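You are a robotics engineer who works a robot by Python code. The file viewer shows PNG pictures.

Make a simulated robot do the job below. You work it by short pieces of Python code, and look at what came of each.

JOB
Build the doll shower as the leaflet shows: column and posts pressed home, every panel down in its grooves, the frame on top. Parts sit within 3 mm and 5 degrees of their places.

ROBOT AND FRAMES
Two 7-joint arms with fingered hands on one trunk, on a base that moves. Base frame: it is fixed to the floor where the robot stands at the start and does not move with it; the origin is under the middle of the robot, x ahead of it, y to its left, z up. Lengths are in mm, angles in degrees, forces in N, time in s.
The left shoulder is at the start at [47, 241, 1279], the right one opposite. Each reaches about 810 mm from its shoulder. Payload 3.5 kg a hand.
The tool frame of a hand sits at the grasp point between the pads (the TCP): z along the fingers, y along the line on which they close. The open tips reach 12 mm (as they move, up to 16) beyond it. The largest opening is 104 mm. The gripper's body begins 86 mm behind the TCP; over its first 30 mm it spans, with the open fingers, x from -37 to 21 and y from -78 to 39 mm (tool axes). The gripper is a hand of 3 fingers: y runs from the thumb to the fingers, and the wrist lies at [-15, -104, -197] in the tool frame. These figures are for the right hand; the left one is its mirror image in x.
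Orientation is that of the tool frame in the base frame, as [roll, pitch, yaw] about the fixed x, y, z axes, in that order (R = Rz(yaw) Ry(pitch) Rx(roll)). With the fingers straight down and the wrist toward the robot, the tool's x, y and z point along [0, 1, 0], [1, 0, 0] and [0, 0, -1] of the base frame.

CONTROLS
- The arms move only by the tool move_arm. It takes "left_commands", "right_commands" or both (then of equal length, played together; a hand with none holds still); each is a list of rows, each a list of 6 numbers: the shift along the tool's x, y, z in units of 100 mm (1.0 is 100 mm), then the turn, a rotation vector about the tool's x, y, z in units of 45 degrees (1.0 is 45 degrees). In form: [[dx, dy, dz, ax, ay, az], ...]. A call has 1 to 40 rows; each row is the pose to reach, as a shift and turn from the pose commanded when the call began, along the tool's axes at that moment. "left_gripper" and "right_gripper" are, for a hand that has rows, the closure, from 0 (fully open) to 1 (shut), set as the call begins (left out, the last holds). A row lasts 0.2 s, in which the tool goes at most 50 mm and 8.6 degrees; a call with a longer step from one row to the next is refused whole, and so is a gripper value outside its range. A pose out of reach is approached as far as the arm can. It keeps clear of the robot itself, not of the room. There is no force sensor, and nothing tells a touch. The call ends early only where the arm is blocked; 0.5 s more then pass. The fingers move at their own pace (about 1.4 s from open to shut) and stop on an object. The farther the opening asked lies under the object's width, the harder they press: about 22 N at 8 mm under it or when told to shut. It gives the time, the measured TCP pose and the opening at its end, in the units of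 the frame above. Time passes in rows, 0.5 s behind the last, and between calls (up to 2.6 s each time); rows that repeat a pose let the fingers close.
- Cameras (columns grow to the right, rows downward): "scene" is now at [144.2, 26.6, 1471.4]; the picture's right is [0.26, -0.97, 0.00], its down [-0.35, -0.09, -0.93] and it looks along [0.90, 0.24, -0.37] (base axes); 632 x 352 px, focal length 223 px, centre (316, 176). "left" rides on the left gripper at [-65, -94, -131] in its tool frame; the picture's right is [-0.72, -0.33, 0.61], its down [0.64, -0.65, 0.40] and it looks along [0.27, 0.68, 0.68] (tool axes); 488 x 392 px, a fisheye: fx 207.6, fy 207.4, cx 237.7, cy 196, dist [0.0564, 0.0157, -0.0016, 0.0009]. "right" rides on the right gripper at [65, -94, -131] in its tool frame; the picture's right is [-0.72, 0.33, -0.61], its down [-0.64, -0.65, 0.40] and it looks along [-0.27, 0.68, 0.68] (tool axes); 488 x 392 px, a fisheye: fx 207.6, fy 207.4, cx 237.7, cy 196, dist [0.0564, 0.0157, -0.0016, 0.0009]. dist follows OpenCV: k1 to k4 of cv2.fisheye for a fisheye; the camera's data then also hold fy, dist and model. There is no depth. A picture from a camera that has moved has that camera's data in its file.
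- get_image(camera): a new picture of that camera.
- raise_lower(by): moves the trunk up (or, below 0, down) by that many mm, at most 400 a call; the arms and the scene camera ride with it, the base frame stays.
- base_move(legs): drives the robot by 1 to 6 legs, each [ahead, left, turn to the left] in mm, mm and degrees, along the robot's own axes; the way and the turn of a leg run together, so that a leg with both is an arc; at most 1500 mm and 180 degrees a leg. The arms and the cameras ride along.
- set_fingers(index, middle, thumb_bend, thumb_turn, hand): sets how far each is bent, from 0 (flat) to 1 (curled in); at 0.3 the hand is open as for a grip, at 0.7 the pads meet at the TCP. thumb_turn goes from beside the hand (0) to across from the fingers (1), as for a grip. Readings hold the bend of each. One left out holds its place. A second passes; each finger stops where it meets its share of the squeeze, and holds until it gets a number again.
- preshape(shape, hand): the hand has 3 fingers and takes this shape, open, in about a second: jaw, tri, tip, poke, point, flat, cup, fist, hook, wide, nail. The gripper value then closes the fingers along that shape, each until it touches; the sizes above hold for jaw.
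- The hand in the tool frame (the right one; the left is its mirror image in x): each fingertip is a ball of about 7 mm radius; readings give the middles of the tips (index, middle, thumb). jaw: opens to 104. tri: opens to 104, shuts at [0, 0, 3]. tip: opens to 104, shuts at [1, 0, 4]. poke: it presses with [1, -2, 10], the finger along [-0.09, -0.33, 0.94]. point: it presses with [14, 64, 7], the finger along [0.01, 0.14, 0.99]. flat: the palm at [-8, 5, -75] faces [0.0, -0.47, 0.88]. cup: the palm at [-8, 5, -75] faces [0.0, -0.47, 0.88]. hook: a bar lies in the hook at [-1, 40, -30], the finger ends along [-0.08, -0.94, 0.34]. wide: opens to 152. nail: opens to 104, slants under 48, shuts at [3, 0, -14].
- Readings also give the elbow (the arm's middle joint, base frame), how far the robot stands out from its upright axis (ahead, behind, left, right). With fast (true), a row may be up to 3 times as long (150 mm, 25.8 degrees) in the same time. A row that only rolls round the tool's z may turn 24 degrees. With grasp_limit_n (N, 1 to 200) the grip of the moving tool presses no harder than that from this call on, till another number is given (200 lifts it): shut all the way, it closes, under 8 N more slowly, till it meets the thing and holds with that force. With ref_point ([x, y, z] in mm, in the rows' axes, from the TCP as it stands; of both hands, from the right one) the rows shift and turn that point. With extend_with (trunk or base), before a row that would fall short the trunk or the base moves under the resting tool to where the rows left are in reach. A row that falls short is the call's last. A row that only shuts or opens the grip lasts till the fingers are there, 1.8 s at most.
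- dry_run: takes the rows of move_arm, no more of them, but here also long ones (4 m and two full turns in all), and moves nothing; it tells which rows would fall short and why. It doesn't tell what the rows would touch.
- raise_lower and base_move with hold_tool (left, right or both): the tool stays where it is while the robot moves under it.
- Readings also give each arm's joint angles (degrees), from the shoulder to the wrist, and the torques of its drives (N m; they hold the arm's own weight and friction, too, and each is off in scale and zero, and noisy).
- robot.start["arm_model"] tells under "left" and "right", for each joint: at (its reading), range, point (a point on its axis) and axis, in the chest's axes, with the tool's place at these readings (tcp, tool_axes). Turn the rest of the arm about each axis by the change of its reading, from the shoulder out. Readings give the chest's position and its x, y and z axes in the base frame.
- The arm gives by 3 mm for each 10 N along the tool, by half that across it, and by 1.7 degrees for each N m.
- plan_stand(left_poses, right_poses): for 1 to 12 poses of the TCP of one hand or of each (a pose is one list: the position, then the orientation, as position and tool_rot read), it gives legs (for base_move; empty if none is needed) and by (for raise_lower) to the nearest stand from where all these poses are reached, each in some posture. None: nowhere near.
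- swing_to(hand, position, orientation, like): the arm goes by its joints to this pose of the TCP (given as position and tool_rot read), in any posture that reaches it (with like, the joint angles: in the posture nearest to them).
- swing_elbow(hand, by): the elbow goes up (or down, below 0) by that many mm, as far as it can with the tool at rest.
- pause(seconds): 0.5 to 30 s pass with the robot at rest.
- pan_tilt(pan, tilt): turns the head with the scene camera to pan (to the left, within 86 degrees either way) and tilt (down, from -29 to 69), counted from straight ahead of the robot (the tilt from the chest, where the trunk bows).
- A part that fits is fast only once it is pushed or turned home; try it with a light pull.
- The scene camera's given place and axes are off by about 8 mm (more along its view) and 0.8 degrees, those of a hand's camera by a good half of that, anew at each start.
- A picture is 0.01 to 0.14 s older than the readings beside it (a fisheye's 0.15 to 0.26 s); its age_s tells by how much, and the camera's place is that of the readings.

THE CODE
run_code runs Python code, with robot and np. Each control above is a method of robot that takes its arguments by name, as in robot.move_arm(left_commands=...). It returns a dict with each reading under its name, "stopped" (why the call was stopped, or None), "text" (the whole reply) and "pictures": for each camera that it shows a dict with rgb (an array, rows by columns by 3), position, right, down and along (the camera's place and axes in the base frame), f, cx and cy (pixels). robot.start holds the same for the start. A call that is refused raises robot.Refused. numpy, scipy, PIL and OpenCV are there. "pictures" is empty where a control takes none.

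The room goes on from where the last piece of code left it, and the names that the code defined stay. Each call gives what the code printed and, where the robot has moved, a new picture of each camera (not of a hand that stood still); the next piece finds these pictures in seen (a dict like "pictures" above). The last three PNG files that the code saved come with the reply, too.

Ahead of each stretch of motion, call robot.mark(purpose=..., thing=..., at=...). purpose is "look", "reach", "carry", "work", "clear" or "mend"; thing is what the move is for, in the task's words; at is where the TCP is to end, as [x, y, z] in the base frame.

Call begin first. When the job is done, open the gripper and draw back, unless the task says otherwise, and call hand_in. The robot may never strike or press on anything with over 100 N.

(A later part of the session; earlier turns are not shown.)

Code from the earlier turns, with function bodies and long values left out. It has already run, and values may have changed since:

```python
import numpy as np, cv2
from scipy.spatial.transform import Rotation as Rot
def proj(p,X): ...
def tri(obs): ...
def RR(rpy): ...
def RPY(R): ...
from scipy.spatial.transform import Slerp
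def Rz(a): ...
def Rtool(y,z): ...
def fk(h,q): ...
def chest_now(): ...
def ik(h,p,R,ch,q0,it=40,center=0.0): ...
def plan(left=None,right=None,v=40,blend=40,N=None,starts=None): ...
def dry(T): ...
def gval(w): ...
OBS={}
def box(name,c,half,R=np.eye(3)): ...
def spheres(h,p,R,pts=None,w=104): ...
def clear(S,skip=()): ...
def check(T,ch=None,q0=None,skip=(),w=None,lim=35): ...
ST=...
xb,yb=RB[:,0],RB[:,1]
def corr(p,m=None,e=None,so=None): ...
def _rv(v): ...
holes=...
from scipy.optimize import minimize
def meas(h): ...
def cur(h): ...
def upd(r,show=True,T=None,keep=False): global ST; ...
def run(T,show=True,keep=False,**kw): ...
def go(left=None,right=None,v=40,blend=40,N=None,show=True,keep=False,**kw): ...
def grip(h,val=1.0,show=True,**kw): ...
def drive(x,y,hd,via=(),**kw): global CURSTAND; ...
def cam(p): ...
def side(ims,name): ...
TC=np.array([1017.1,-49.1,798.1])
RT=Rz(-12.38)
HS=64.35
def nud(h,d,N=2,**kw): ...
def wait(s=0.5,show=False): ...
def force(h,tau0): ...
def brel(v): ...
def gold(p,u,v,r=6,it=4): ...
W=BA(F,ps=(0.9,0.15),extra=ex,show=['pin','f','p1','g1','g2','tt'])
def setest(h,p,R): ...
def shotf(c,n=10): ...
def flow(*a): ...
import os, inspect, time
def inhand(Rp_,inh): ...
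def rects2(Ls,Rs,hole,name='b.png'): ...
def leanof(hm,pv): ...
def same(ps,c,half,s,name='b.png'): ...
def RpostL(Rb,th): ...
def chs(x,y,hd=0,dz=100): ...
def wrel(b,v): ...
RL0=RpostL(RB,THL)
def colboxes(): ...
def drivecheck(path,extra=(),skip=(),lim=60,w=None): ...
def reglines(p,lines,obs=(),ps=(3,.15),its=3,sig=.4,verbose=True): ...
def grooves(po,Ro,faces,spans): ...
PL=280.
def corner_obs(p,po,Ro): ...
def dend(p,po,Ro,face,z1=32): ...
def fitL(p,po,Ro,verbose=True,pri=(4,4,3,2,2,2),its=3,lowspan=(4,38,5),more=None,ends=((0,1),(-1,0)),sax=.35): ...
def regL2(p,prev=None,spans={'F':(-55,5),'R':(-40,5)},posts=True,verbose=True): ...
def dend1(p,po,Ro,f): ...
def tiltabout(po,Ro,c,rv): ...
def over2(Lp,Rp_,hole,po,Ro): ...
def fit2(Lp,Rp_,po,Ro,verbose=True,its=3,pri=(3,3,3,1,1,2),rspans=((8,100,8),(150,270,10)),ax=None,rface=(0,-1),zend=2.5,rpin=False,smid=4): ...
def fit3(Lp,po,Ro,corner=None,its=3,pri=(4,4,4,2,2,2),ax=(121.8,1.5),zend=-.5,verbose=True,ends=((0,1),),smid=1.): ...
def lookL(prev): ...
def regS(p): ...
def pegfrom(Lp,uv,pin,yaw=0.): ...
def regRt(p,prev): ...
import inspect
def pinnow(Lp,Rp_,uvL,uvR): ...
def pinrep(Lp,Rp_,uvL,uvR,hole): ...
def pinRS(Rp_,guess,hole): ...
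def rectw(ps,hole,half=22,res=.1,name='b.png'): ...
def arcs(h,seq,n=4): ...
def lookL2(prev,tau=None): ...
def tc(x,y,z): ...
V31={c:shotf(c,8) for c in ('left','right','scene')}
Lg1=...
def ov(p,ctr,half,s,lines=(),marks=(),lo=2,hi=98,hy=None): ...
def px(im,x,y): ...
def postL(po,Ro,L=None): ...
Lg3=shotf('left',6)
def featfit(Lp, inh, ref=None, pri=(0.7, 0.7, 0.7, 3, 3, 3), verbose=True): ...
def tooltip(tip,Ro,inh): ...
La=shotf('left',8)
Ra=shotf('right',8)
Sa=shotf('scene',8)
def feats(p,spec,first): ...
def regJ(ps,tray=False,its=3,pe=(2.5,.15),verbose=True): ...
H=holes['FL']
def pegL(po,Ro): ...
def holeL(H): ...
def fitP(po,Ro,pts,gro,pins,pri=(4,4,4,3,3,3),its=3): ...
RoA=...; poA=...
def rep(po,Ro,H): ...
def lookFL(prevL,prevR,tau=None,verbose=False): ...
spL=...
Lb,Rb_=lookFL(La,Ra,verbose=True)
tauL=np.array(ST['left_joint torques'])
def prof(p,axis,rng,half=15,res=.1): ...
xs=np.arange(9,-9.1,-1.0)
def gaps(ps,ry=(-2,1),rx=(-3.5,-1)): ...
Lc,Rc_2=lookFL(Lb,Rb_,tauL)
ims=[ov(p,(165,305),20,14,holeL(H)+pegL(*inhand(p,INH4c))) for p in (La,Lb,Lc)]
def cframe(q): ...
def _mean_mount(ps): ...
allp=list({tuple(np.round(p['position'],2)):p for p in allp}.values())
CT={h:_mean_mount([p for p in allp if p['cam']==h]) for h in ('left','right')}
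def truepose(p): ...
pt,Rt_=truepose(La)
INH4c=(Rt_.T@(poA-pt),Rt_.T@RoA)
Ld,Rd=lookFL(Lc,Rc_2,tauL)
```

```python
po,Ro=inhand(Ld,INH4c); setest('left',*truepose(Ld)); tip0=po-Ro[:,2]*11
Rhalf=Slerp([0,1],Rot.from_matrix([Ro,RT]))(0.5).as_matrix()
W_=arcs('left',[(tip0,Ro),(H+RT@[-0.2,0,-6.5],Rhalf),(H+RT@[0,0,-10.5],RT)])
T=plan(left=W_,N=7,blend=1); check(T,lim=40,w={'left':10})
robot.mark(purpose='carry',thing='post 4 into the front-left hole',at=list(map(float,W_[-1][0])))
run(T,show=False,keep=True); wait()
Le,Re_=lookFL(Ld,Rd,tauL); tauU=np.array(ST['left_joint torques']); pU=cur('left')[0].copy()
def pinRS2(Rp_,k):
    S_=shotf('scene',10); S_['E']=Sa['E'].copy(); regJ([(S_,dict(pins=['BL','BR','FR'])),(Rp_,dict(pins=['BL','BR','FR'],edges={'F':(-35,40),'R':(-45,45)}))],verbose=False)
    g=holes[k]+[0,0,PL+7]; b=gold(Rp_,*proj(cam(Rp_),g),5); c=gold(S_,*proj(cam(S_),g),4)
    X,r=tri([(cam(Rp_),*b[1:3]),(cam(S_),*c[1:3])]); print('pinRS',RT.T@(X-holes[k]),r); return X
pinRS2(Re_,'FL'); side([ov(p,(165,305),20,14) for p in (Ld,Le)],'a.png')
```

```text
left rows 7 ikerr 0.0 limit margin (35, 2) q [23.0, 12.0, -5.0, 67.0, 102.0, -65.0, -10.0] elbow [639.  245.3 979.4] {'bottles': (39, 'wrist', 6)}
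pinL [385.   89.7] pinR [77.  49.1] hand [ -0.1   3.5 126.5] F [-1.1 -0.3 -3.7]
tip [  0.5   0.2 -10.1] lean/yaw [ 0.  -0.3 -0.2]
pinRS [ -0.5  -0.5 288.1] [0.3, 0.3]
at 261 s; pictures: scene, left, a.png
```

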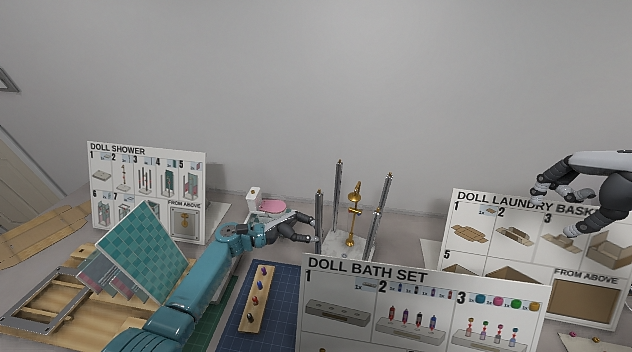

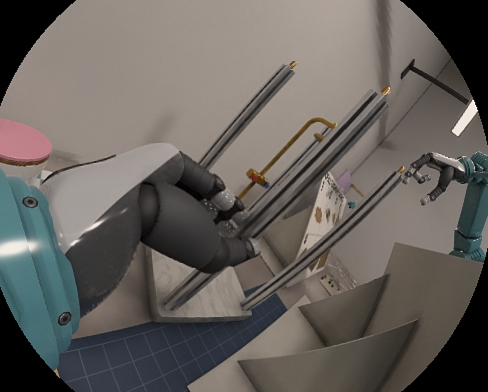

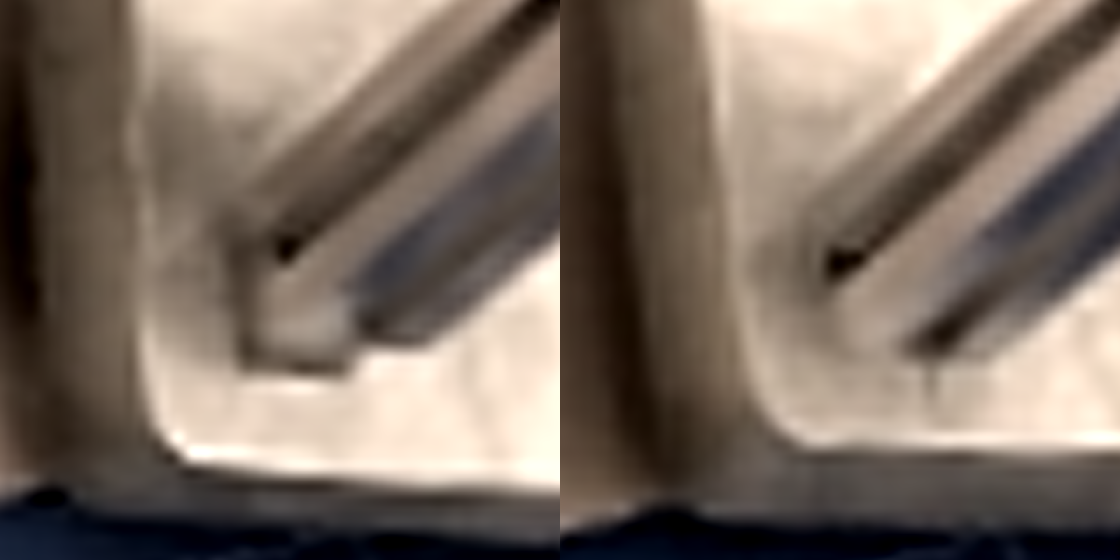

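```python
robot.mark(purpose='work',thing='press post 4 home',at=list(map(float,pU+[0,0,-12])))
nud('left',[0,0,-12],N=4,show=False); print('press',force('left',tauL)); Rpr=shotf('right',6)
robot.mark(purpose='work',thing='light pull on post 4',at=list(map(float,pU+[0,0,3])))
nud('left',[0,0,15],N=4,show=False); wait()
Lf,Rf=lookFL(Le,Re_,tauL)
for R__ in (Re_,Rpr,Rf): print([np.round(gold(R__,*proj(cam(Re_),holes[k]+[0,0,PL+6.3]),5)[1:3],2).tolist() for k in ('FL','BL','BR','FR')])
side([ov(p,(165,305),24,12) for p in (Le,Lf)],'a.png')
```

```text
press [  1.9  -1.4 -13.9]
pinL [385.8  90.4] pinR [78.5 49.3] hand [ -0.2   4.  126.7] F [-0.7  1.   6.4]
tip [-0.2  0.6 -9.9] lean/yaw [-0. -0.  0.]
[[77.01, 49.06], [143.8, 54.95], [167.62, 94.66], [90.4, 95.21]]
[[77.62, 49.91], [144.0, 55.16], [167.75, 94.78], [90.69, 95.2]]
[[78.49, 49.33], [145.13, 55.87], [168.92, 96.02], [91.46, 96.25]]
at 264 s; pictures: scene, a.png
```

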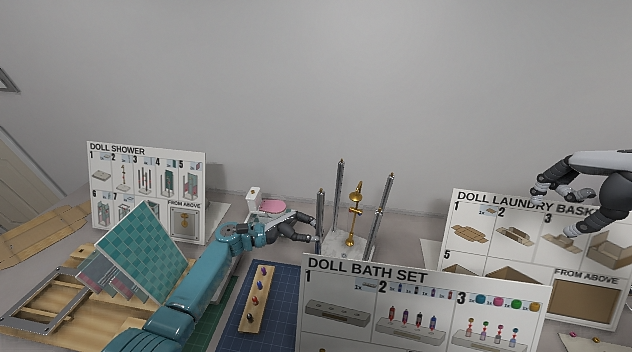

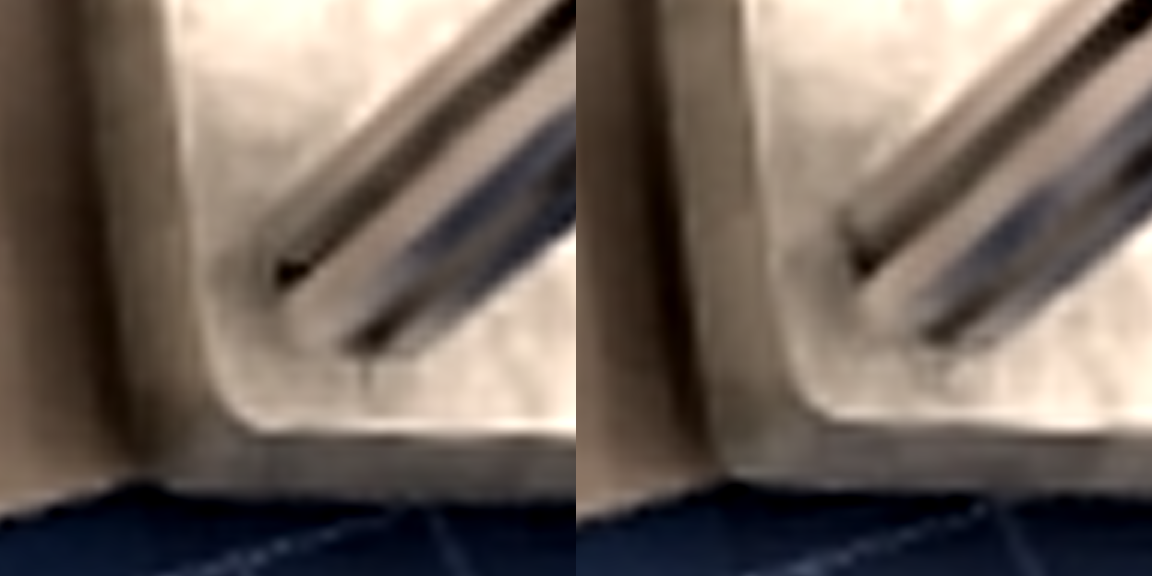

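```python
robot.mark(purpose='work',thing='set the tray back down after the pull on post 4',at=list(map(float,pU+[0,0,-1.5])))
nud('left',[0,0,-4.5],N=2,show=False); print(force('left',tauL))
DONE=['BL','BR','FR','FL']; colboxes()
p,R=cur('left')
T=plan(left=[(p+RT@[0,42,6],R)],N=3); check(T,lim=50,w={'left':44})
robot.mark(purpose='clear',thing='post 4',at=list(map(float,p+RT@[0,42,6])))
grip('left',gval(44),show=False); print(ST['left_gripper_width'])
if ST['left_gripper_width']>36: go(left=[(p+RT@[0,42,6],R)],N=3,keep=True,show=False)
print(ST['left_elbow']); wait()
V33={c:shotf(c,8) for c in ('left','right','scene')}
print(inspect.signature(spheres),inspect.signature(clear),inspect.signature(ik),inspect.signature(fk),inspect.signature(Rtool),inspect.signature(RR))
print(robot.start['arm_model']['left']['range'],robot.start['arm_model']['right']['range'])
```

```text
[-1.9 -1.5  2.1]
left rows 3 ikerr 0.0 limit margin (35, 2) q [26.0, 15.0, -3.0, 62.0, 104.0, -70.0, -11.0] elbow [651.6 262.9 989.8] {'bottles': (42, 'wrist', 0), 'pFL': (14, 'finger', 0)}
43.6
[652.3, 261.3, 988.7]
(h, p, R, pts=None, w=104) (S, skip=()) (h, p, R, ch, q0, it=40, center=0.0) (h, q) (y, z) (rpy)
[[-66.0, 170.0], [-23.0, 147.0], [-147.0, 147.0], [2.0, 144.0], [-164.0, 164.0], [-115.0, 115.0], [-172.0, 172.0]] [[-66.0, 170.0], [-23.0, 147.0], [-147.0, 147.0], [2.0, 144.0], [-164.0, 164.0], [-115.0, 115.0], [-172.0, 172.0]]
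at 268 s; pictures: scene, left
```

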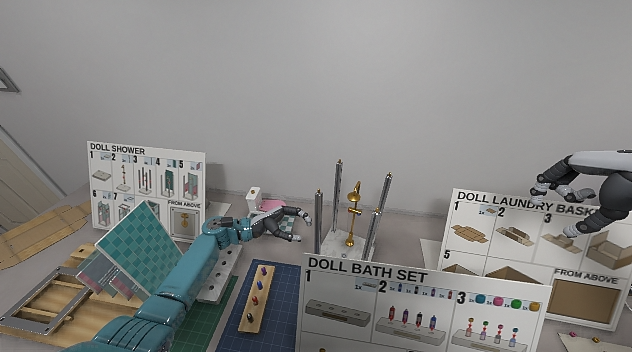

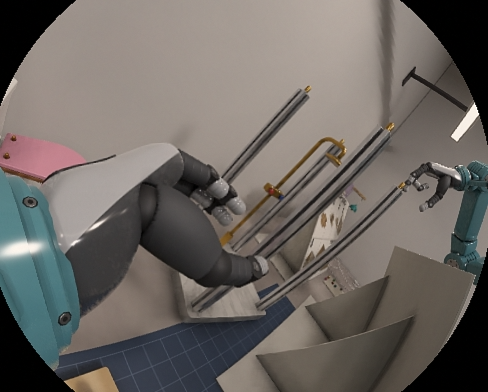

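```python
for c,pv in (('left',Lf),('right',Rf),('scene',Sa)): V33[c]['E']=pv['E'].copy()
regJ([(V33['left'],dict(pins=['BL','FR'],gro=[('BL',(-1,0),170,270,10),('BL',(0,1),170,270,10),('FR',(0,1),10,130,10),('FR',(0,1),140,270,10)],edges={'F':(-55,50),'L':(-64,-10)})),(V33['right'],dict(pins=['BL','BR','FR'],holes=['D'],edges={'F':(-35,40),'R':(-45,45)})),(V33['scene'],dict(pins=['BL','BR','FR']))],tray=True)
for k in DONE:
    g=holes[k]+[0,0,PL+6.3]; O=[(cam(V33[c]),*gold(V33[c],*proj(cam(V33[c]),g),{'left':6,'right':5,'scene':4}[c])[1:3]) for c in (('left','right','scene') if k!='BR' else ('right','scene'))]
    X,r=tri(O); print(k,RT.T@(X-g),r)
print({k:np.round(v,1).tolist() for k,v in W.items() if k[0] in 'tgp' and not k.startswith('pin')})
side([ov(Lg1,[824,480,930],110,4),ov(Lg3,[824,480,930],110,4)],'a.png')
side([ov(V31['right'],[824,480,930],80,5),ov(V31['scene'],[824,480,930],80,5)],'b.png')
```

```text
left E [-1.46, 3.16, 1.62, -0.04, -0.01, -0.09] pts [[-0.1, -0.0], [-0.4, 0.4]] lines [(10, 0.3), (10, 0.1), (10, -0.0), (10, -0.2), (22, 0.0), (19, -0.0)]
right E [-0.56, 0.22, 2.52, 0.09, 0.1, 0.04] pts [[0.1, -0.1], [0.2, -0.1], [-0.4, 0.8], [-0.1, -0.0]] lines [(22, -0.1), (22, 0.1)]
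scene E [-0.9, 0.96, -0.29, -0.02, -0.02, 0.02] pts [[-0.1, -0.1], [0.2, 0.0], [-0.2, 0.2]] lines []
tray [1018.4  -44.1  798.1] -14.06
BL [-0.5 -0.3  0.3] [0.6, 0.4, 0.3]
BR [ 0.1  0.4 -0.3] [0.1, 0.1]
FR [ 0.  -0.2  1.5] [0.3, 0.5, 0.5]
FL [ 0.2 -0.3  0.9] [0.8, 0.3, 0.4]
{'p1tb': [879.7, 577.9, 895.1], 'p1tf': [761.6, 572.0, 898.8], 'p1bf': [761.7, 572.2, 810.7], 'g1tb': [882.4, 529.0, 954.6], 'g1bf': [762.7, 527.2, 809.3], 'p2tf': [764.8, 482.5, 898.5], 'p2bf': [765.4, 482.6, 810.9], 'g2bf': [766.2, 437.5, 810.2], 'ttb': [885.8, 407.4, 1064.8], 'ttf': [769.4, 402.2, 1065.2], 'tbf': [769.3, 393.1, 812.1], 'greenL': [632.2, 487.2, 779.6], 'greenR': [643.4, 240.2, 780.7], 'trayFL': [967.4, 27.4, 798.1], 'trayBL': [1093.2, -0.2, 798.0], 'trayC': [1058.0, -57.8, 798.0], 'g2tf': [766.5, 434.3, 956.7], 'g2tb': [885.8, 439.4, 954.4], 'g1tf': [763.5, 522.8, 954.9], 'trayBR': [1065.7, -125.7, 798.0], 'trayFR': [939.9, -98.1, 798.0], 'purple': [910.0, 175.3, 815.7], 'toiletFR': [1048.5, 144.4, 789.0]}
at 268 s; pictures: a.png, b.png
```

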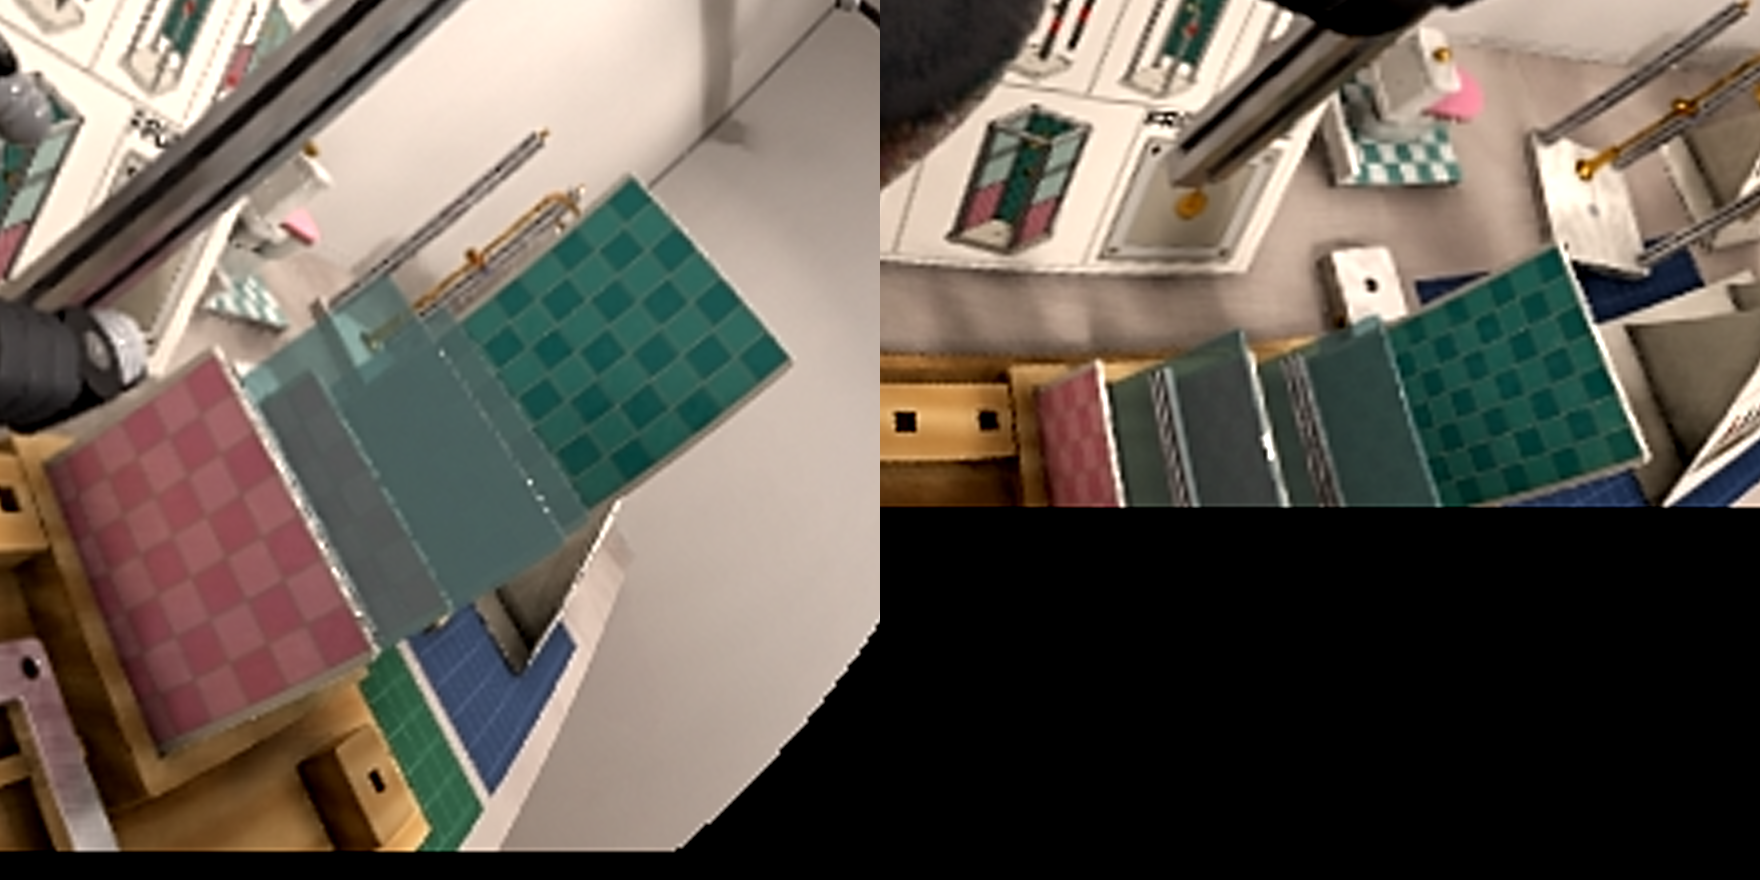

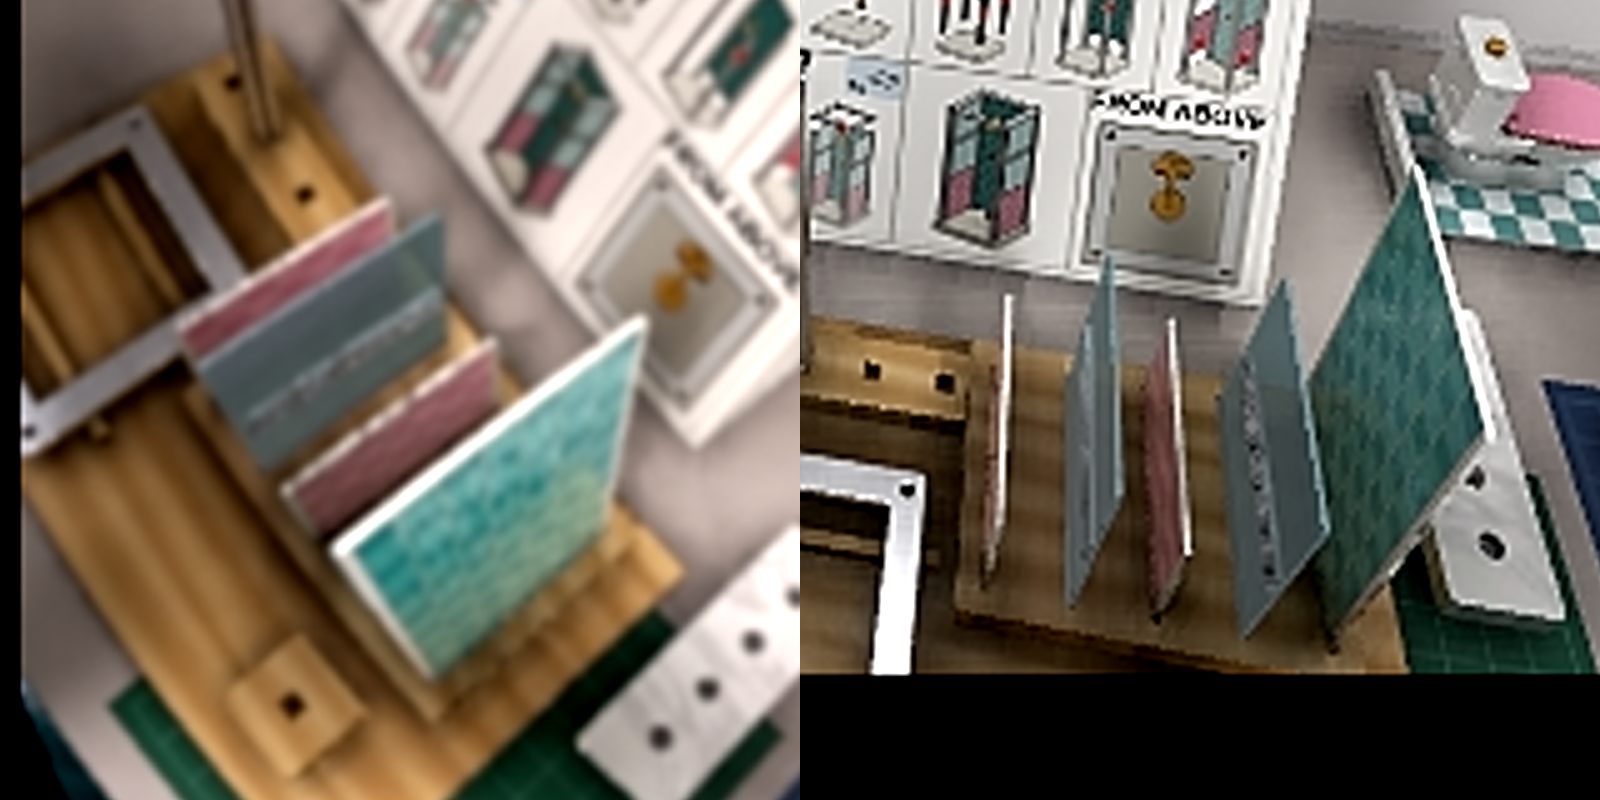

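```python
RD=lambda yaw:RR([180,0,yaw])
TYAW=np.degrees(np.arctan2(RT[1,0],RT[0,0])); print(TYAW)
qR=np.array(ST['right_joint angles']); print(qR,ST['trunk travel left (down, up)'])
def chz(x,y,hd,dz):
    c,R_=chs(x,y,hd,dz); return c+Rz(hd)@[-4+max(0,75-dz)*.19,0,0],R_
print(chz(471.5,-54.1,-.2,-25)[0],chest_now()[0],chz(471.5,-54.1,-.2,75)[0])
tealtop=np.array([827.6,404.8,1065.]); pick=tealtop-[0,0,9]
skipT=('teal',)
for dz in (110,150):
  for by in (500,560):
    b=[424,by,0]; ch=chz(*b,dz)
    Tk=plan(right=[(pick+[0,0,80],RD(182.7)),(pick,RD(182.7)),(pick+[0,0,60],RD(182.7)),(wrel(b,[500,-140,1375]),RD(90+TYAW))],v=45,starts={'right':(wrel(b,[445,-290,1157+dz+25]),meas('right')[1])})
    print('kit',dz,by,end=' '); o=check(Tk,ch=ch,q0={'right':qR},lim=45,w={'right':30},skip=skipT)
print(o.keys() if isinstance(o,dict) else o, {k:(type(v),np.shape(v)) for k,v in o.items()})
```

```text
-14.059451441577263
[ 57.   61.8 -21.7 121.7  74.8 -91.9  30.7] [-349.0, 405.0]
[ 503.   -54.2 1256. ] [ 502.2  -53.4 1256.8] [ 470.   -54.1 1356. ]
kit 110 500 right rows 30 ikerr 0.0 limit margin (18, 6) q [115.0, 30.0, -88.0, 94.0, 76.0, -94.0, 76.0] elbow [ 688.7  132.9 1503.2] {}
kit 110 560 right rows 30 ikerr 0.0 limit margin (17, 6) q [115.0, 30.0, -88.0, 94.0, 75.0, -94.0, 76.0] elbow [ 689.   192.9 1502.5] {}
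kit 150 500 right rows 30 ikerr 0.0 limit margin (16, 6) q [106.0, 31.0, -84.0, 97.0, 68.0, -95.0, 77.0] elbow [ 694.5  128.8 1507.1] {}
kit 150 560 right rows 30 ikerr 0.0 limit margin (16, 6) q [106.0, 31.0, -84.0, 97.0, 68.0, -95.0, 77.0] elbow [ 694.7  188.9 1506.2] {}
dict_keys(['right']) {'right': (<class 'numpy.ndarray'>, (7,))}
at 268 s; pictures: none, as the robot has not moved
```

```python
def chz(x,y,hd,dz):
    c,R_=chs(x,y,hd,dz); return c+Rz(hd)@[10+max(0,75-dz)*.045,0,0],R_
qR2=o['right']; RI=RD(90+TYAW)
for dz in (100,130,160):
  for by in (0,60,120):
    b=[468-max(0,by-20)*.069,by,0]; ch=chz(*b,dz)
    Tk=plan(right=[(tc(HS,0,570),RI)],v=45,starts={'right':(wrel(b,[500,-140,1375]),RI)})
    print(dz,by,end=' '); q_=check(Tk,ch=ch,q0={'right':qR2},lim=45,w={'right':3})['right']
    Tk=plan(right=[(tc(HS,0,270),RI)],v=45,starts={'right':(tc(HS,0,570),RI)})
    print('      ',end=' '); check(Tk,ch=ch,q0={'right':q_},lim=45,w={'right':3})
```

```text
100 0 right rows 5 ikerr 0.0 limit margin (19, 6) q [113.0, 4.0, -91.0, 51.0, 74.0, -86.0, 60.0] elbow [ 778.7 -233.5 1491.5] {}
       right rows 10 ikerr 0.0 limit margin (28, 2) q [86.0, 7.0, -106.0, 61.0, 54.0, -64.0, 83.0] elbow [ 797.6 -249.9 1344.2] {'pBL': (41, 'finger', 9), 'pBR': (35, 'finger', 9), 'coltube': (0, 'thumb', 9), 'colhead': (0, 'thumb', 9)}
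100 60 right rows 4 ikerr 0.0 limit margin (19, 6) q [113.0, 14.0, -90.0, 59.0, 73.0, -86.0, 58.0] elbow [ 774.  -226.5 1487.3] {}
       right rows 10 ikerr 0.0 limit margin (30, 6) q [86.0, 17.0, -103.0, 68.0, 52.0, -63.0, 81.0] elbow [ 788.3 -242.2 1341.9] {'pBL': (41, 'finger', 9), 'pBR': (35, 'finger', 9), 'coltube': (0, 'thumb', 9), 'colhead': (0, 'thumb', 9)}
100 120 right rows 5 ikerr 0.0 limit margin (19, 6) q [113.0, 22.0, -90.0, 63.0, 74.0, -84.0, 54.0] elbow [ 760.8 -208.6 1484. ] {}
       right rows 10 ikerr 0.0 limit margin (32, 6) q [85.0, 25.0, -102.0, 72.0, 52.0, -60.0, 76.0] elbow [ 772.1 -224.6 1342.9] {'pBL': (41, 'finger', 9), 'pBR': (35, 'finger', 9), 'coltube': (0, 'thumb', 9), 'colhead': (0, 'thumb', 9)}
130 0 right rows 5 ikerr 0.0 limit margin (20, 6) q [109.0, 5.0, -90.0, 54.0, 71.0, -84.0, 63.0] elbow [ 781.1 -240.4 1503.8] {}
       right rows 10 ikerr 0.0 limit margin (28, 2) q [81.0, 5.0, -104.0, 56.0, 51.0, -61.0, 82.0] elbow [ 790.  -239.6 1351.7] {'pBL': (41, 'finger', 9), 'pBR': (35, 'finger', 9), 'coltube': (0, 'thumb', 9), 'colhead': (0, 'thumb', 9)}
130 60 right rows 4 ikerr 0.0 limit margin (21, 6) q [108.0, 15.0, -89.0, 62.0, 70.0, -84.0, 60.0] elbow [ 775.2 -232.5 1498.8] {}
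       right rows 10 ikerr 0.0 limit margin (31, 6) q [80.0, 15.0, -102.0, 63.0, 49.0, -60.0, 80.0] elbow [ 782.3 -232.5 1350.2] {'pBL': (41, 'finger', 9), 'pBR': (35, 'finger', 9), 'coltube': (0, 'thumb', 9), 'colhead': (0, 'thumb', 9)}
130 120 right rows 5 ikerr 0.0 limit margin (21, 6) q [108.0, 24.0, -89.0, 66.0, 71.0, -83.0, 56.0] elbow [ 761.1 -214.4 1495.8] {}
       right rows 10 ikerr 0.0 limit margin (33, 6) q [80.0, 24.0, -101.0, 67.0, 49.0, -57.0, 76.0] elbow [ 767.7 -214.9 1351.8] {'pBL': (41, 'finger', 9), 'pBR': (35, 'finger', 9), 'coltube': (0, 'thumb', 9), 'colhead': (0, 'thumb', 9)}
160 0 right rows 5 ikerr 0.0 limit margin (22, 6) q [104.0, 6.0, -90.0, 57.0, 67.0, -83.0, 65.0] elbow [ 782.3 -244.9 1515.1] {}
       right rows 10 ikerr 0.0 limit margin (25, 2) q [76.0, 2.0, -103.0, 49.0, 49.0, -58.0, 80.0] elbow [ 780.  -225.4 1359.6] {'pBL': (41, 'finger', 9), 'pBR': (35, 'finger', 9), 'coltube': (0, 'thumb', 9), 'colhead': (0, 'thumb', 9)}
160 60 right rows 4 ikerr 0.0 limit margin (22, 6) q [104.0, 16.0, -89.0, 64.0, 67.0, -83.0, 62.0] elbow [ 775.1 -236.5 1511.4] {}
       right rows 10 ikerr 0.0 limit margin (33, 6) q [76.0, 13.0, -101.0, 57.0, 47.0, -57.0, 78.0] elbow [ 775.3 -219.5 1360.4] {'pBL': (41, 'finger', 9), 'pBR': (35, 'finger', 9), 'coltube': (0, 'thumb', 9), 'colhead': (0, 'thumb', 9)}
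160 120 right rows 5 ikerr 0.0 limit margin (22, 6) q [104.0, 24.0, -89.0, 67.0, 68.0, -81.0, 58.0] elbow [ 760.5 -218.3 1507.9] {}
       right rows 10 ikerr 0.0 limit margin (35, 6) q [75.0, 21.0, -100.0, 61.0, 47.0, -54.0, 74.0] elbow [ 762.4 -202.3 1361.7] {'pBL': (41, 'finger', 9), 'pBR': (35, 'finger', 9), 'coltube': (0, 'thumb', 9), 'colhead': (0, 'thumb', 9)}
at 268 s; pictures: none, as the robot has not moved
```

```python
MASKL=np.array([(0,165),(85,155),(175,138),(220,170),(250,200),(250,222),(275,258),(266,283),(215,278),(150,256),(85,305),(80,345),(0,392),(-50,392),(-50,165)],np.float32)
def campose(h,p,R):
    A=R@CT[h][1].T; c=p-A@CT[h][0]; q=dict(cam(La if h=='left' else Ra)); q.update(position=c,right=A[:,0],down=A[:,1],along=A[:,2]); return q
def vismargin(h,q,X):
    u,v=proj(q,X); 
    if np.dot(X-q['position'],q['along'])<0: return -200
    um=u if h=='left' else 475.4-u
    return min(-cv2.pointPolygonTest(MASKL,(float(um),float(v)),True),u,488-u,v,392-v,245-np.hypot(u-237.7,v-196))
def obs_search(h,ch,q0,p0,R0_,targets,normal,extra=(),minclear=35,skip=(),wrot=.002,tries=6,w=44,seed=0):
    rng=np.random.default_rng(seed); best=[]
    def ev(x,show=False):
        p=p0+x[:3]*50; R=_rv(x[3:]*.4)@R0_; q=campose(h,p,R); c=0
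        for X,wt in targets:
            d=X-q['position']; c+=wt*np.linalg.norm(d)/207*(1+abs(d@normal)/max(abs(d[2]),20))+.002*max(0,25-vismargin(h,q,X))**2
        for X in extra: c+=.0003*max(0,12-vismargin(h,q,X))**2
        o=ik(h,p,R,ch,q0); qq,er=o[0],o[1]; t,R_,pts,axs=fk(h,qq); ptsw=pts@ch[1].T+ch[0]
        rg=np.array(robot.start['arm_model'][h]['range']); mg=np.minimum(qq-rg[:,0],rg[:,1]-qq); mg[3]=min(mg[3],qq[3]-22)
        cl=clear(spheres(h,p,R,ptsw,w),skip); dm=min(v[0] for v in cl.values())
        c+=.003*np.sum(np.maximum(0,18-mg)**2)+.05*np.sum(np.square(er))+.003*sum(max(0,minclear-v[0])**2 for v in cl.values())+wrot*np.degrees(np.linalg.norm(x[3:]*.4))
        if show: print('cost %.2f'%c,'TCP',np.round(RT.T@(p-TC)),'rpy',np.round(RPY(R)),'cam',np.round(RT.T@(q['position']-TC)),'q',np.round(qq),'clear',round(dm),'uv',[np.round(proj(q,X)).tolist() for X,_ in targets],[round(vismargin(h,q,X)) for X in extra]); return p,R,qq
        return c
    for t in range(tries):
        s=minimize(ev,rng.normal(size=6)*(1 if t else 0),method='Powell',options=dict(maxfev=500,xtol=.02,ftol=.002)); best.append((s.fun,s.x))
    best.sort(key=lambda a:a[0]); return [ev(x,True) for f,x in best[:4]]
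o=ik('left',*cur('left'),chest_now(),np.array(ST['left_joint angles'])); print([np.shape(a) for a in o],o[1])
box('tealfly',tc(HS,0,430),[3,60,150],RT)
t0=time.time()
cands=obs_search('left',chz(467,30,0,100),np.array([27,19,-15,67,110,-59,4.]),tc(20,110,350),RL0,[(tc(HS,57,280),1),(tc(HS,-57,280),1)],RT[:,0],extra=[tc(-HS,HS,286),tc(-HS,-HS,286)],skip=('teal',),tries=5); print(time.time()-t0)
```

```text
[(7,), (), (7, 3)] 0.04769093910018917
cost 2.26 TCP [  5.  86. 233.] rpy [-132.   16.  146.] cam [ 35. 112. 402.] q [ 65.   1. -52.  37.  59. -74.  80.] clear 34 uv [[329.0, 188.0], [428.0, 253.0]] [40, 8]
cost 2.64 TCP [  4. 101. 251.] rpy [-149.   15.  112.] cam [  6.  77. 423.] q [ 69.   0. -58.  38.  56. -74.  53.] clear 34 uv [[294.0, 151.0], [425.0, 150.0]] [56, 3]
cost 2.70 TCP [  7. 101. 274.] rpy [-156.    7.  106.] cam [  3.  45. 437.] q [ 73.  -3. -62.  38.  50. -79.  53.] clear 33 uv [[283.0, 159.0], [419.0, 137.0]] [50, -2]
cost 2.82 TCP [ 66. 122. 307.] rpy [-149.   29.  126.] cam [ 41. 125. 478.] q [ 72.   2. -51.  35.  57. -65.  60.] clear 37 uv [[304.0, 256.0], [394.0, 272.0]] [7, 4]
64.34319519996643
at 268 s; pictures: none, as the robot has not moved
```

```python
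OBS.pop('tealfly',None)
OLp,OLR,OLq=cands[0]; OLt=(RT.T@(OLp-TC),RT.T@OLR)
robot.mark(purpose='clear',thing='post 4',at=list(map(float,cur('left')[0]+[0,0,115])))
upd(robot.raise_lower(by=115),False); print(meas('left')[0],ST['left_elbow'],ST['left_joint angles'],chest_now()[0])
p,R=cur('left')
LT2=[490,170,1150]
T=plan(left=[(p+[5,15,60],Slerp([0,1],Rot.from_matrix([R,OLR]))(.3).as_matrix()),(brel(LT2),OLR)],right=[(brel([430,-150,1200]),RD(182.7))],v=45,blend=40); check(T,lim=50,w={'left':44,'right':45}); print(dry(T)['text'][:80])
print(brel(LT2),brel([430,-150,1200]))
```

```text
[ 981.3   75.9 1045.3] [657.2, 238.8, 1114.2] [28.1, 9.7, 6.1, 53.9, 95.3, -76.0, -13.3] [ 480.8  -53.7 1368.5]
left rows 13 ikerr 0.0 limit margin (18, 6) q [60.0, 40.0, -46.0, 92.0, 75.0, -95.0, 95.0] elbow [ 720.2  363.2 1255.3] {'pFL': (32, 'finger', 0)}
right rows 13 ikerr 0.0 limit margin (23, 6) q [64.0, 39.0, -44.0, 100.0, 97.0, -91.0, -39.0] elbow [ 727.6 -469.9 1271.1] {}
arm-arm 257
every row is in reach
left fingertips at the last pose, as now bent (base frame): [[978.0, 124.0, 1129.0], [964.0, 133.0, 1124.0], [942.0, 102.0, 1170.0]]
right fingertips at the last pose, as now bent (base frame): [[895.0, -174.0, 1196.0], [905.0, -207.0, 1248.0], [897.0, -235.0, 1197.0]]
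every row is in reach
left fingertips at the last pose, as now bent (base frame)
[ 958.   115.8 1150. ] [ 897.6 -204.2 1200. ]
at 270 s; pictures: scene, right, left
```

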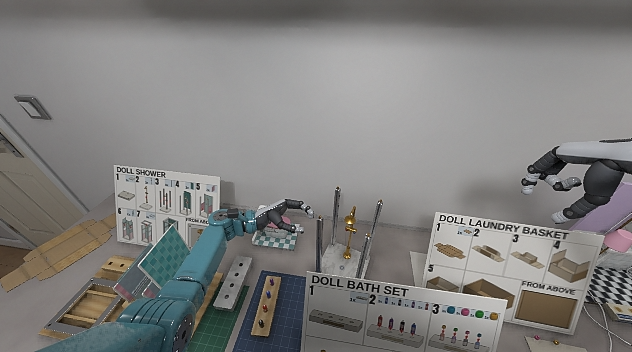

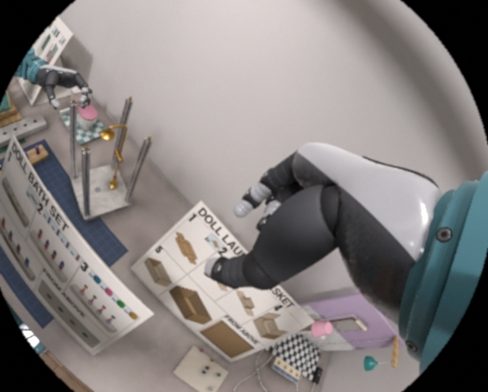

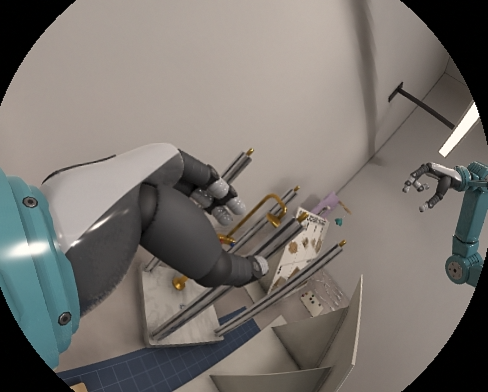

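```python
robot.mark(purpose='reach',thing='teal back wall',at=[829.,400.,1170.])
upd(robot.preshape(shape='jaw',hand='right'),False)
p,R=cur('left')
T=plan(left=[(p+[5,15,60],Slerp([0,1],Rot.from_matrix([R,OLR]))(.3).as_matrix()),(brel(LT2),OLR)],right=[(brel([405,-150,1170]),RD(182.7))],v=45,blend=40); check(T,lim=50,w={'left':44,'right':60})
run(T,show=False,right_gripper=gval(36)); print(ST['right_gripper_width'],ST['left_elbow'],ST['right_elbow'],ST['left_joint angles'],ST['right_joint angles'])
drivecheck([(440,250,0),(422,548,0)])
```

```text
left rows 13 ikerr 0.0 limit margin (18, 6) q [60.0, 40.0, -46.0, 92.0, 75.0, -95.0, 95.0] elbow [ 719.8  363.2 1255.4] {'pFL': (33, 'finger', 0)}
right rows 13 ikerr 0.0 limit margin (24, 6) q [55.0, 40.0, -40.0, 107.0, 93.0, -91.0, -38.0] elbow [ 707.2 -476.1 1242. ] {}
arm-arm 250
36.9 [718.8, 328.8, 1216.0] [709.0, -472.8, 1236.4] [51.6, 31.1, -29.3, 92.1, 64.0, -105.8, 90.6] [53.5, 39.2, -37.3, 107.1, 91.6, -92.3, -38.0]
drive {}
at 274 s; pictures: scene, right, left
```

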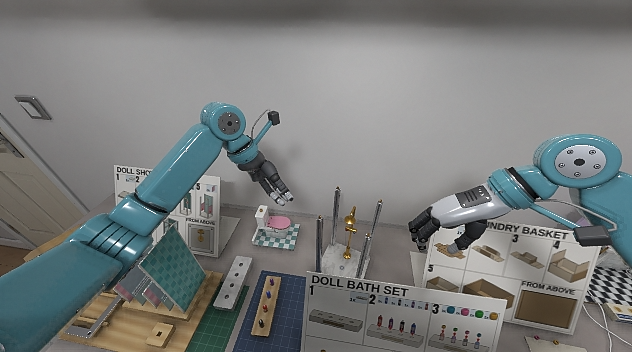

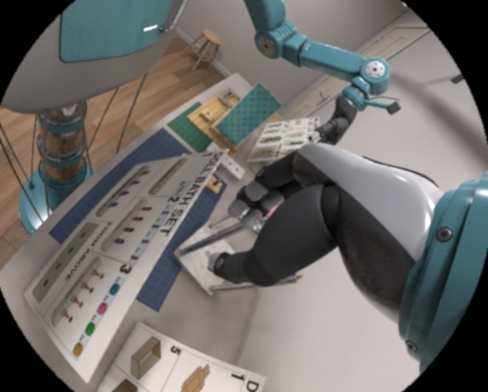

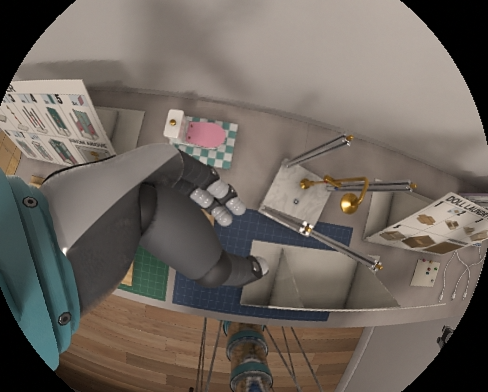

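```python
V34={c:shotf(c,6) for c in ('left','scene')}
r=drive(422,548,0,via=[(440,250,0)]); wait()
V35={c:shotf(c,8) for c in ('left','right','scene')}
```

```text
t 278.4 base [418.6, 555.8, 0.1] chest [429.7, 557.0, 1370.6] trunk [-464.0, 290.0]
  left [907.2, 728.0, 1148.4] [-131.6, 15.7, 145.9] w 43.7 q [51.7, 31.0, -29.4, 92.2, 63.9, -105.9, 90.6] el [667.1, 939.5, 1216.3]
  right [821.7, 406.3, 1169.8] [179.8, 0.2, -177.1] w 36.9 q [53.5, 39.2, -37.3, 107.1, 91.6, -92.3, -37.9] el [656.6, 137.0, 1235.1]
at 279 s; pictures: scene, right, left
```

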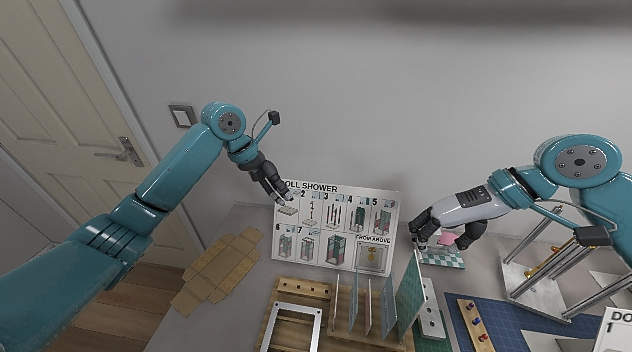

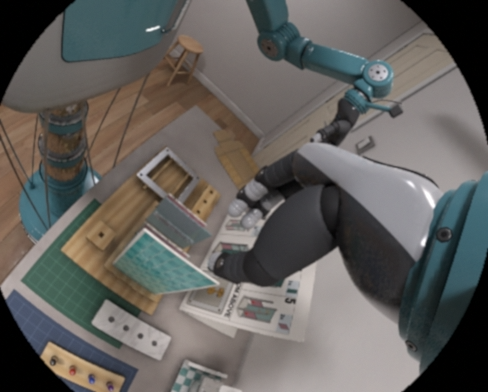

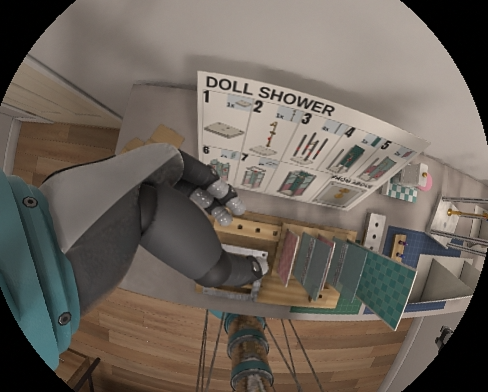

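```python
def panL(po,Ro,w,h,t=3.2,col='red',z0=0):
    # panel frame: origin at the middle of the bottom edge; x normal, y along the width, z up
    o=[]
    for s in (-1,1): o.append(([po+Ro@[s*t/2,y*w/2,z] for y,z in ((1,z0),(-1,z0),(-1,h),(1,h),(1,z0))],col))
    return o
def mkR(n,up):
    up=up/np.linalg.norm(up); n=n-up*(n@up); n/=np.linalg.norm(n); return np.stack([n,np.cross(up,n),up],1)
RoT=mkR(yb,np.array([0,0,1.])+yb*0.036); poT=tealtop-RoT[:,2]*278
imsT=[ov(V35['right'],tealtop-[0,0,40],65,8,panL(poT,RoT,118,278,z0=24)),ov(V35['left'],tealtop-[0,0,70],55,8,panL(poT,RoT,118,278,z0=24),hy=65),ov(V35['scene'],tealtop-[0,0,100],35,8,panL(poT,RoT,118,278,z0=24),hy=65)]
side(imsT[:1],'a.png'); side(imsT[1:],'b.png')
```

```text
at 279 s; pictures: a.png, b.png
```

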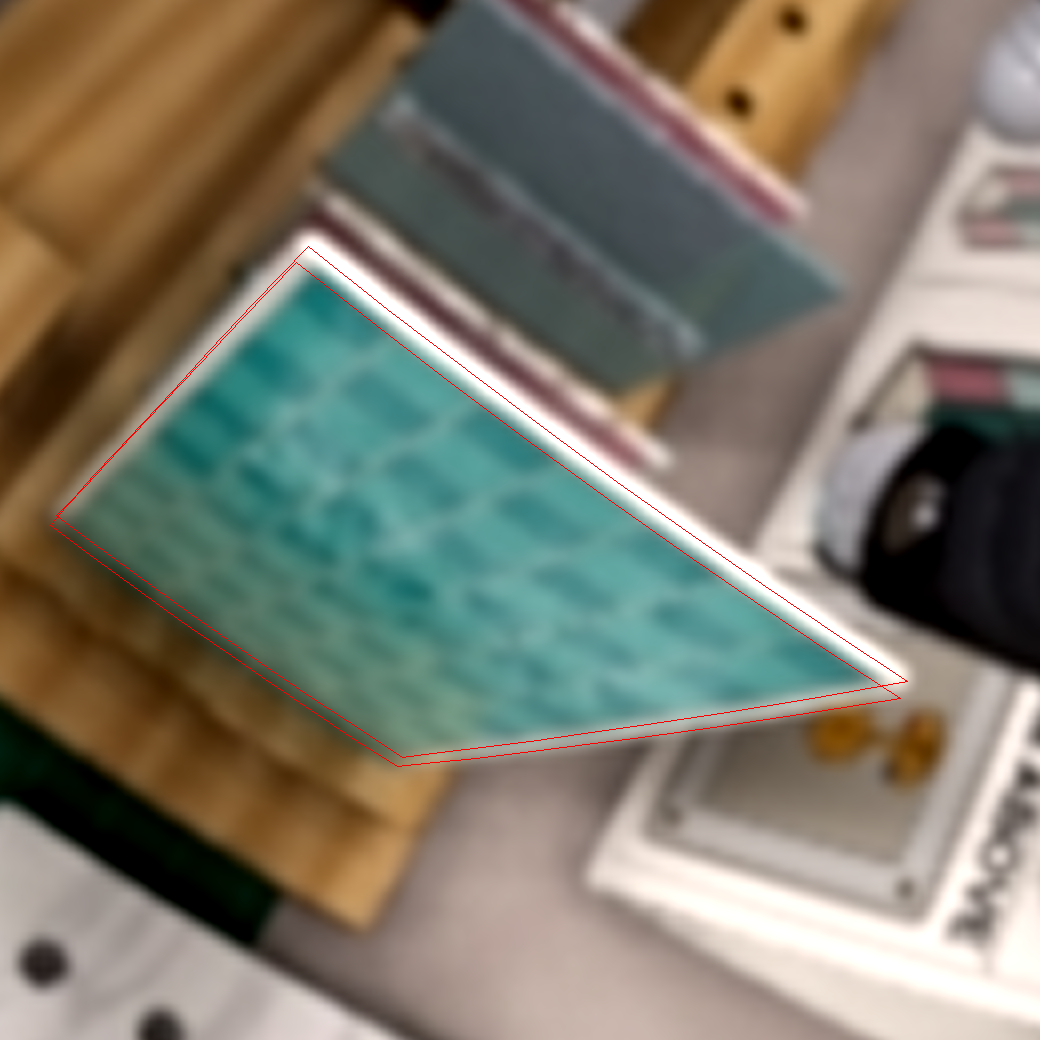

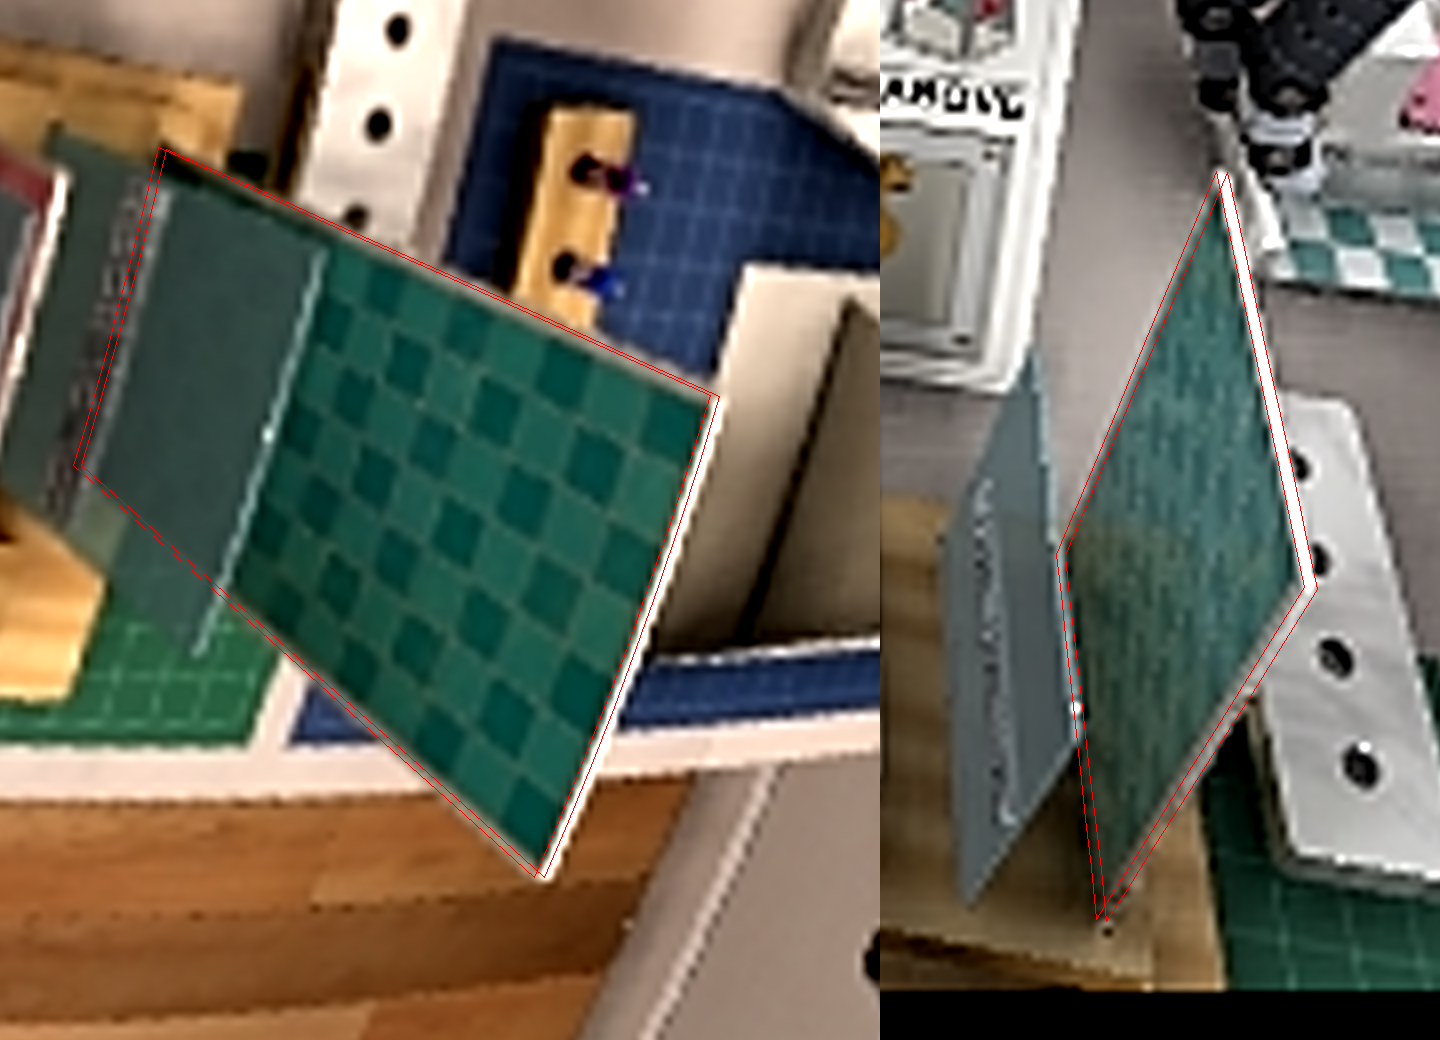

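```python
pick=tealtop-[0,0,10.5]-yb*2+xb*(-1.0); RP_=RD(182.7)
OBS.pop('teal',None)
robot.mark(purpose='reach',thing='teal back wall',at=list(map(float,pick)))
go(right=[(pick+[0,0,30],RP_),(pick,RP_)],v=35,blend=10,show=False); wait()
Rt1_=shotf('right',6); Lt1=shotf('left',6); St1=shotf('scene',6)
print(meas('right')[0],pick,ST['right_fingertips'])
side([ov(Rt1_,tealtop-[0,0,10],90,5,panL(poT,RoT,118,278,z0=24)),ov(St1,tealtop,45,8,panL(poT,RoT,118,278,z0=24)),ov(Lt1,tealtop,45,8,panL(poT,RoT,118,278,z0=24))],'a.png')
```

```text
[ 828.4  402.5 1054.8] [ 826.7  402.8 1054.5] [[5.9, 25.1, 3.7], [-10.7, 24.9, 4.2], [0.1, -26.3, 3.0]]
at 281 s; pictures: scene, right
```

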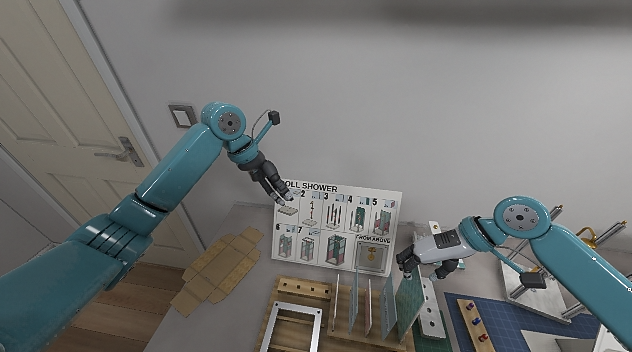

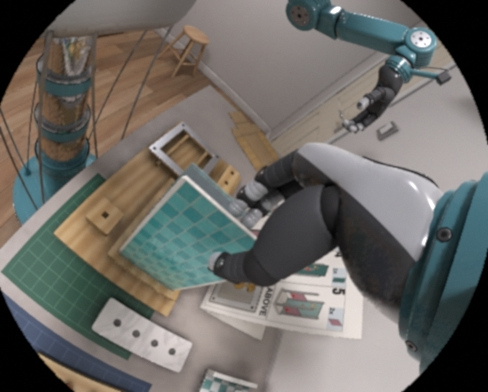

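```python
side([ov(Rt1_,tealtop-[0,0,10],90,5,panL(poT,RoT,118,278,z0=24)),ov(St1,tealtop,45,8,panL(poT,RoT,118,278,z0=24)),ov(Lt1,tealtop,45,8,panL(poT,RoT,118,278,z0=24))],'c.png'); print(os.path.getmtime('a.png'))
```

```text
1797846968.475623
at 281 s; pictures: none, as the robot has not moved
```

```python
ov(Rt1_,tealtop-[0,0,10],90,5,panL(poT,RoT,118,278,z0=24)).save('a.png')
side([ov(St1,tealtop,45,8,panL(poT,RoT,118,278,z0=24)),ov(Lt1,tealtop,45,8,panL(poT,RoT,118,278,z0=24))],'b.png')
```

```text
at 281 s; pictures: a.png, b.png
```

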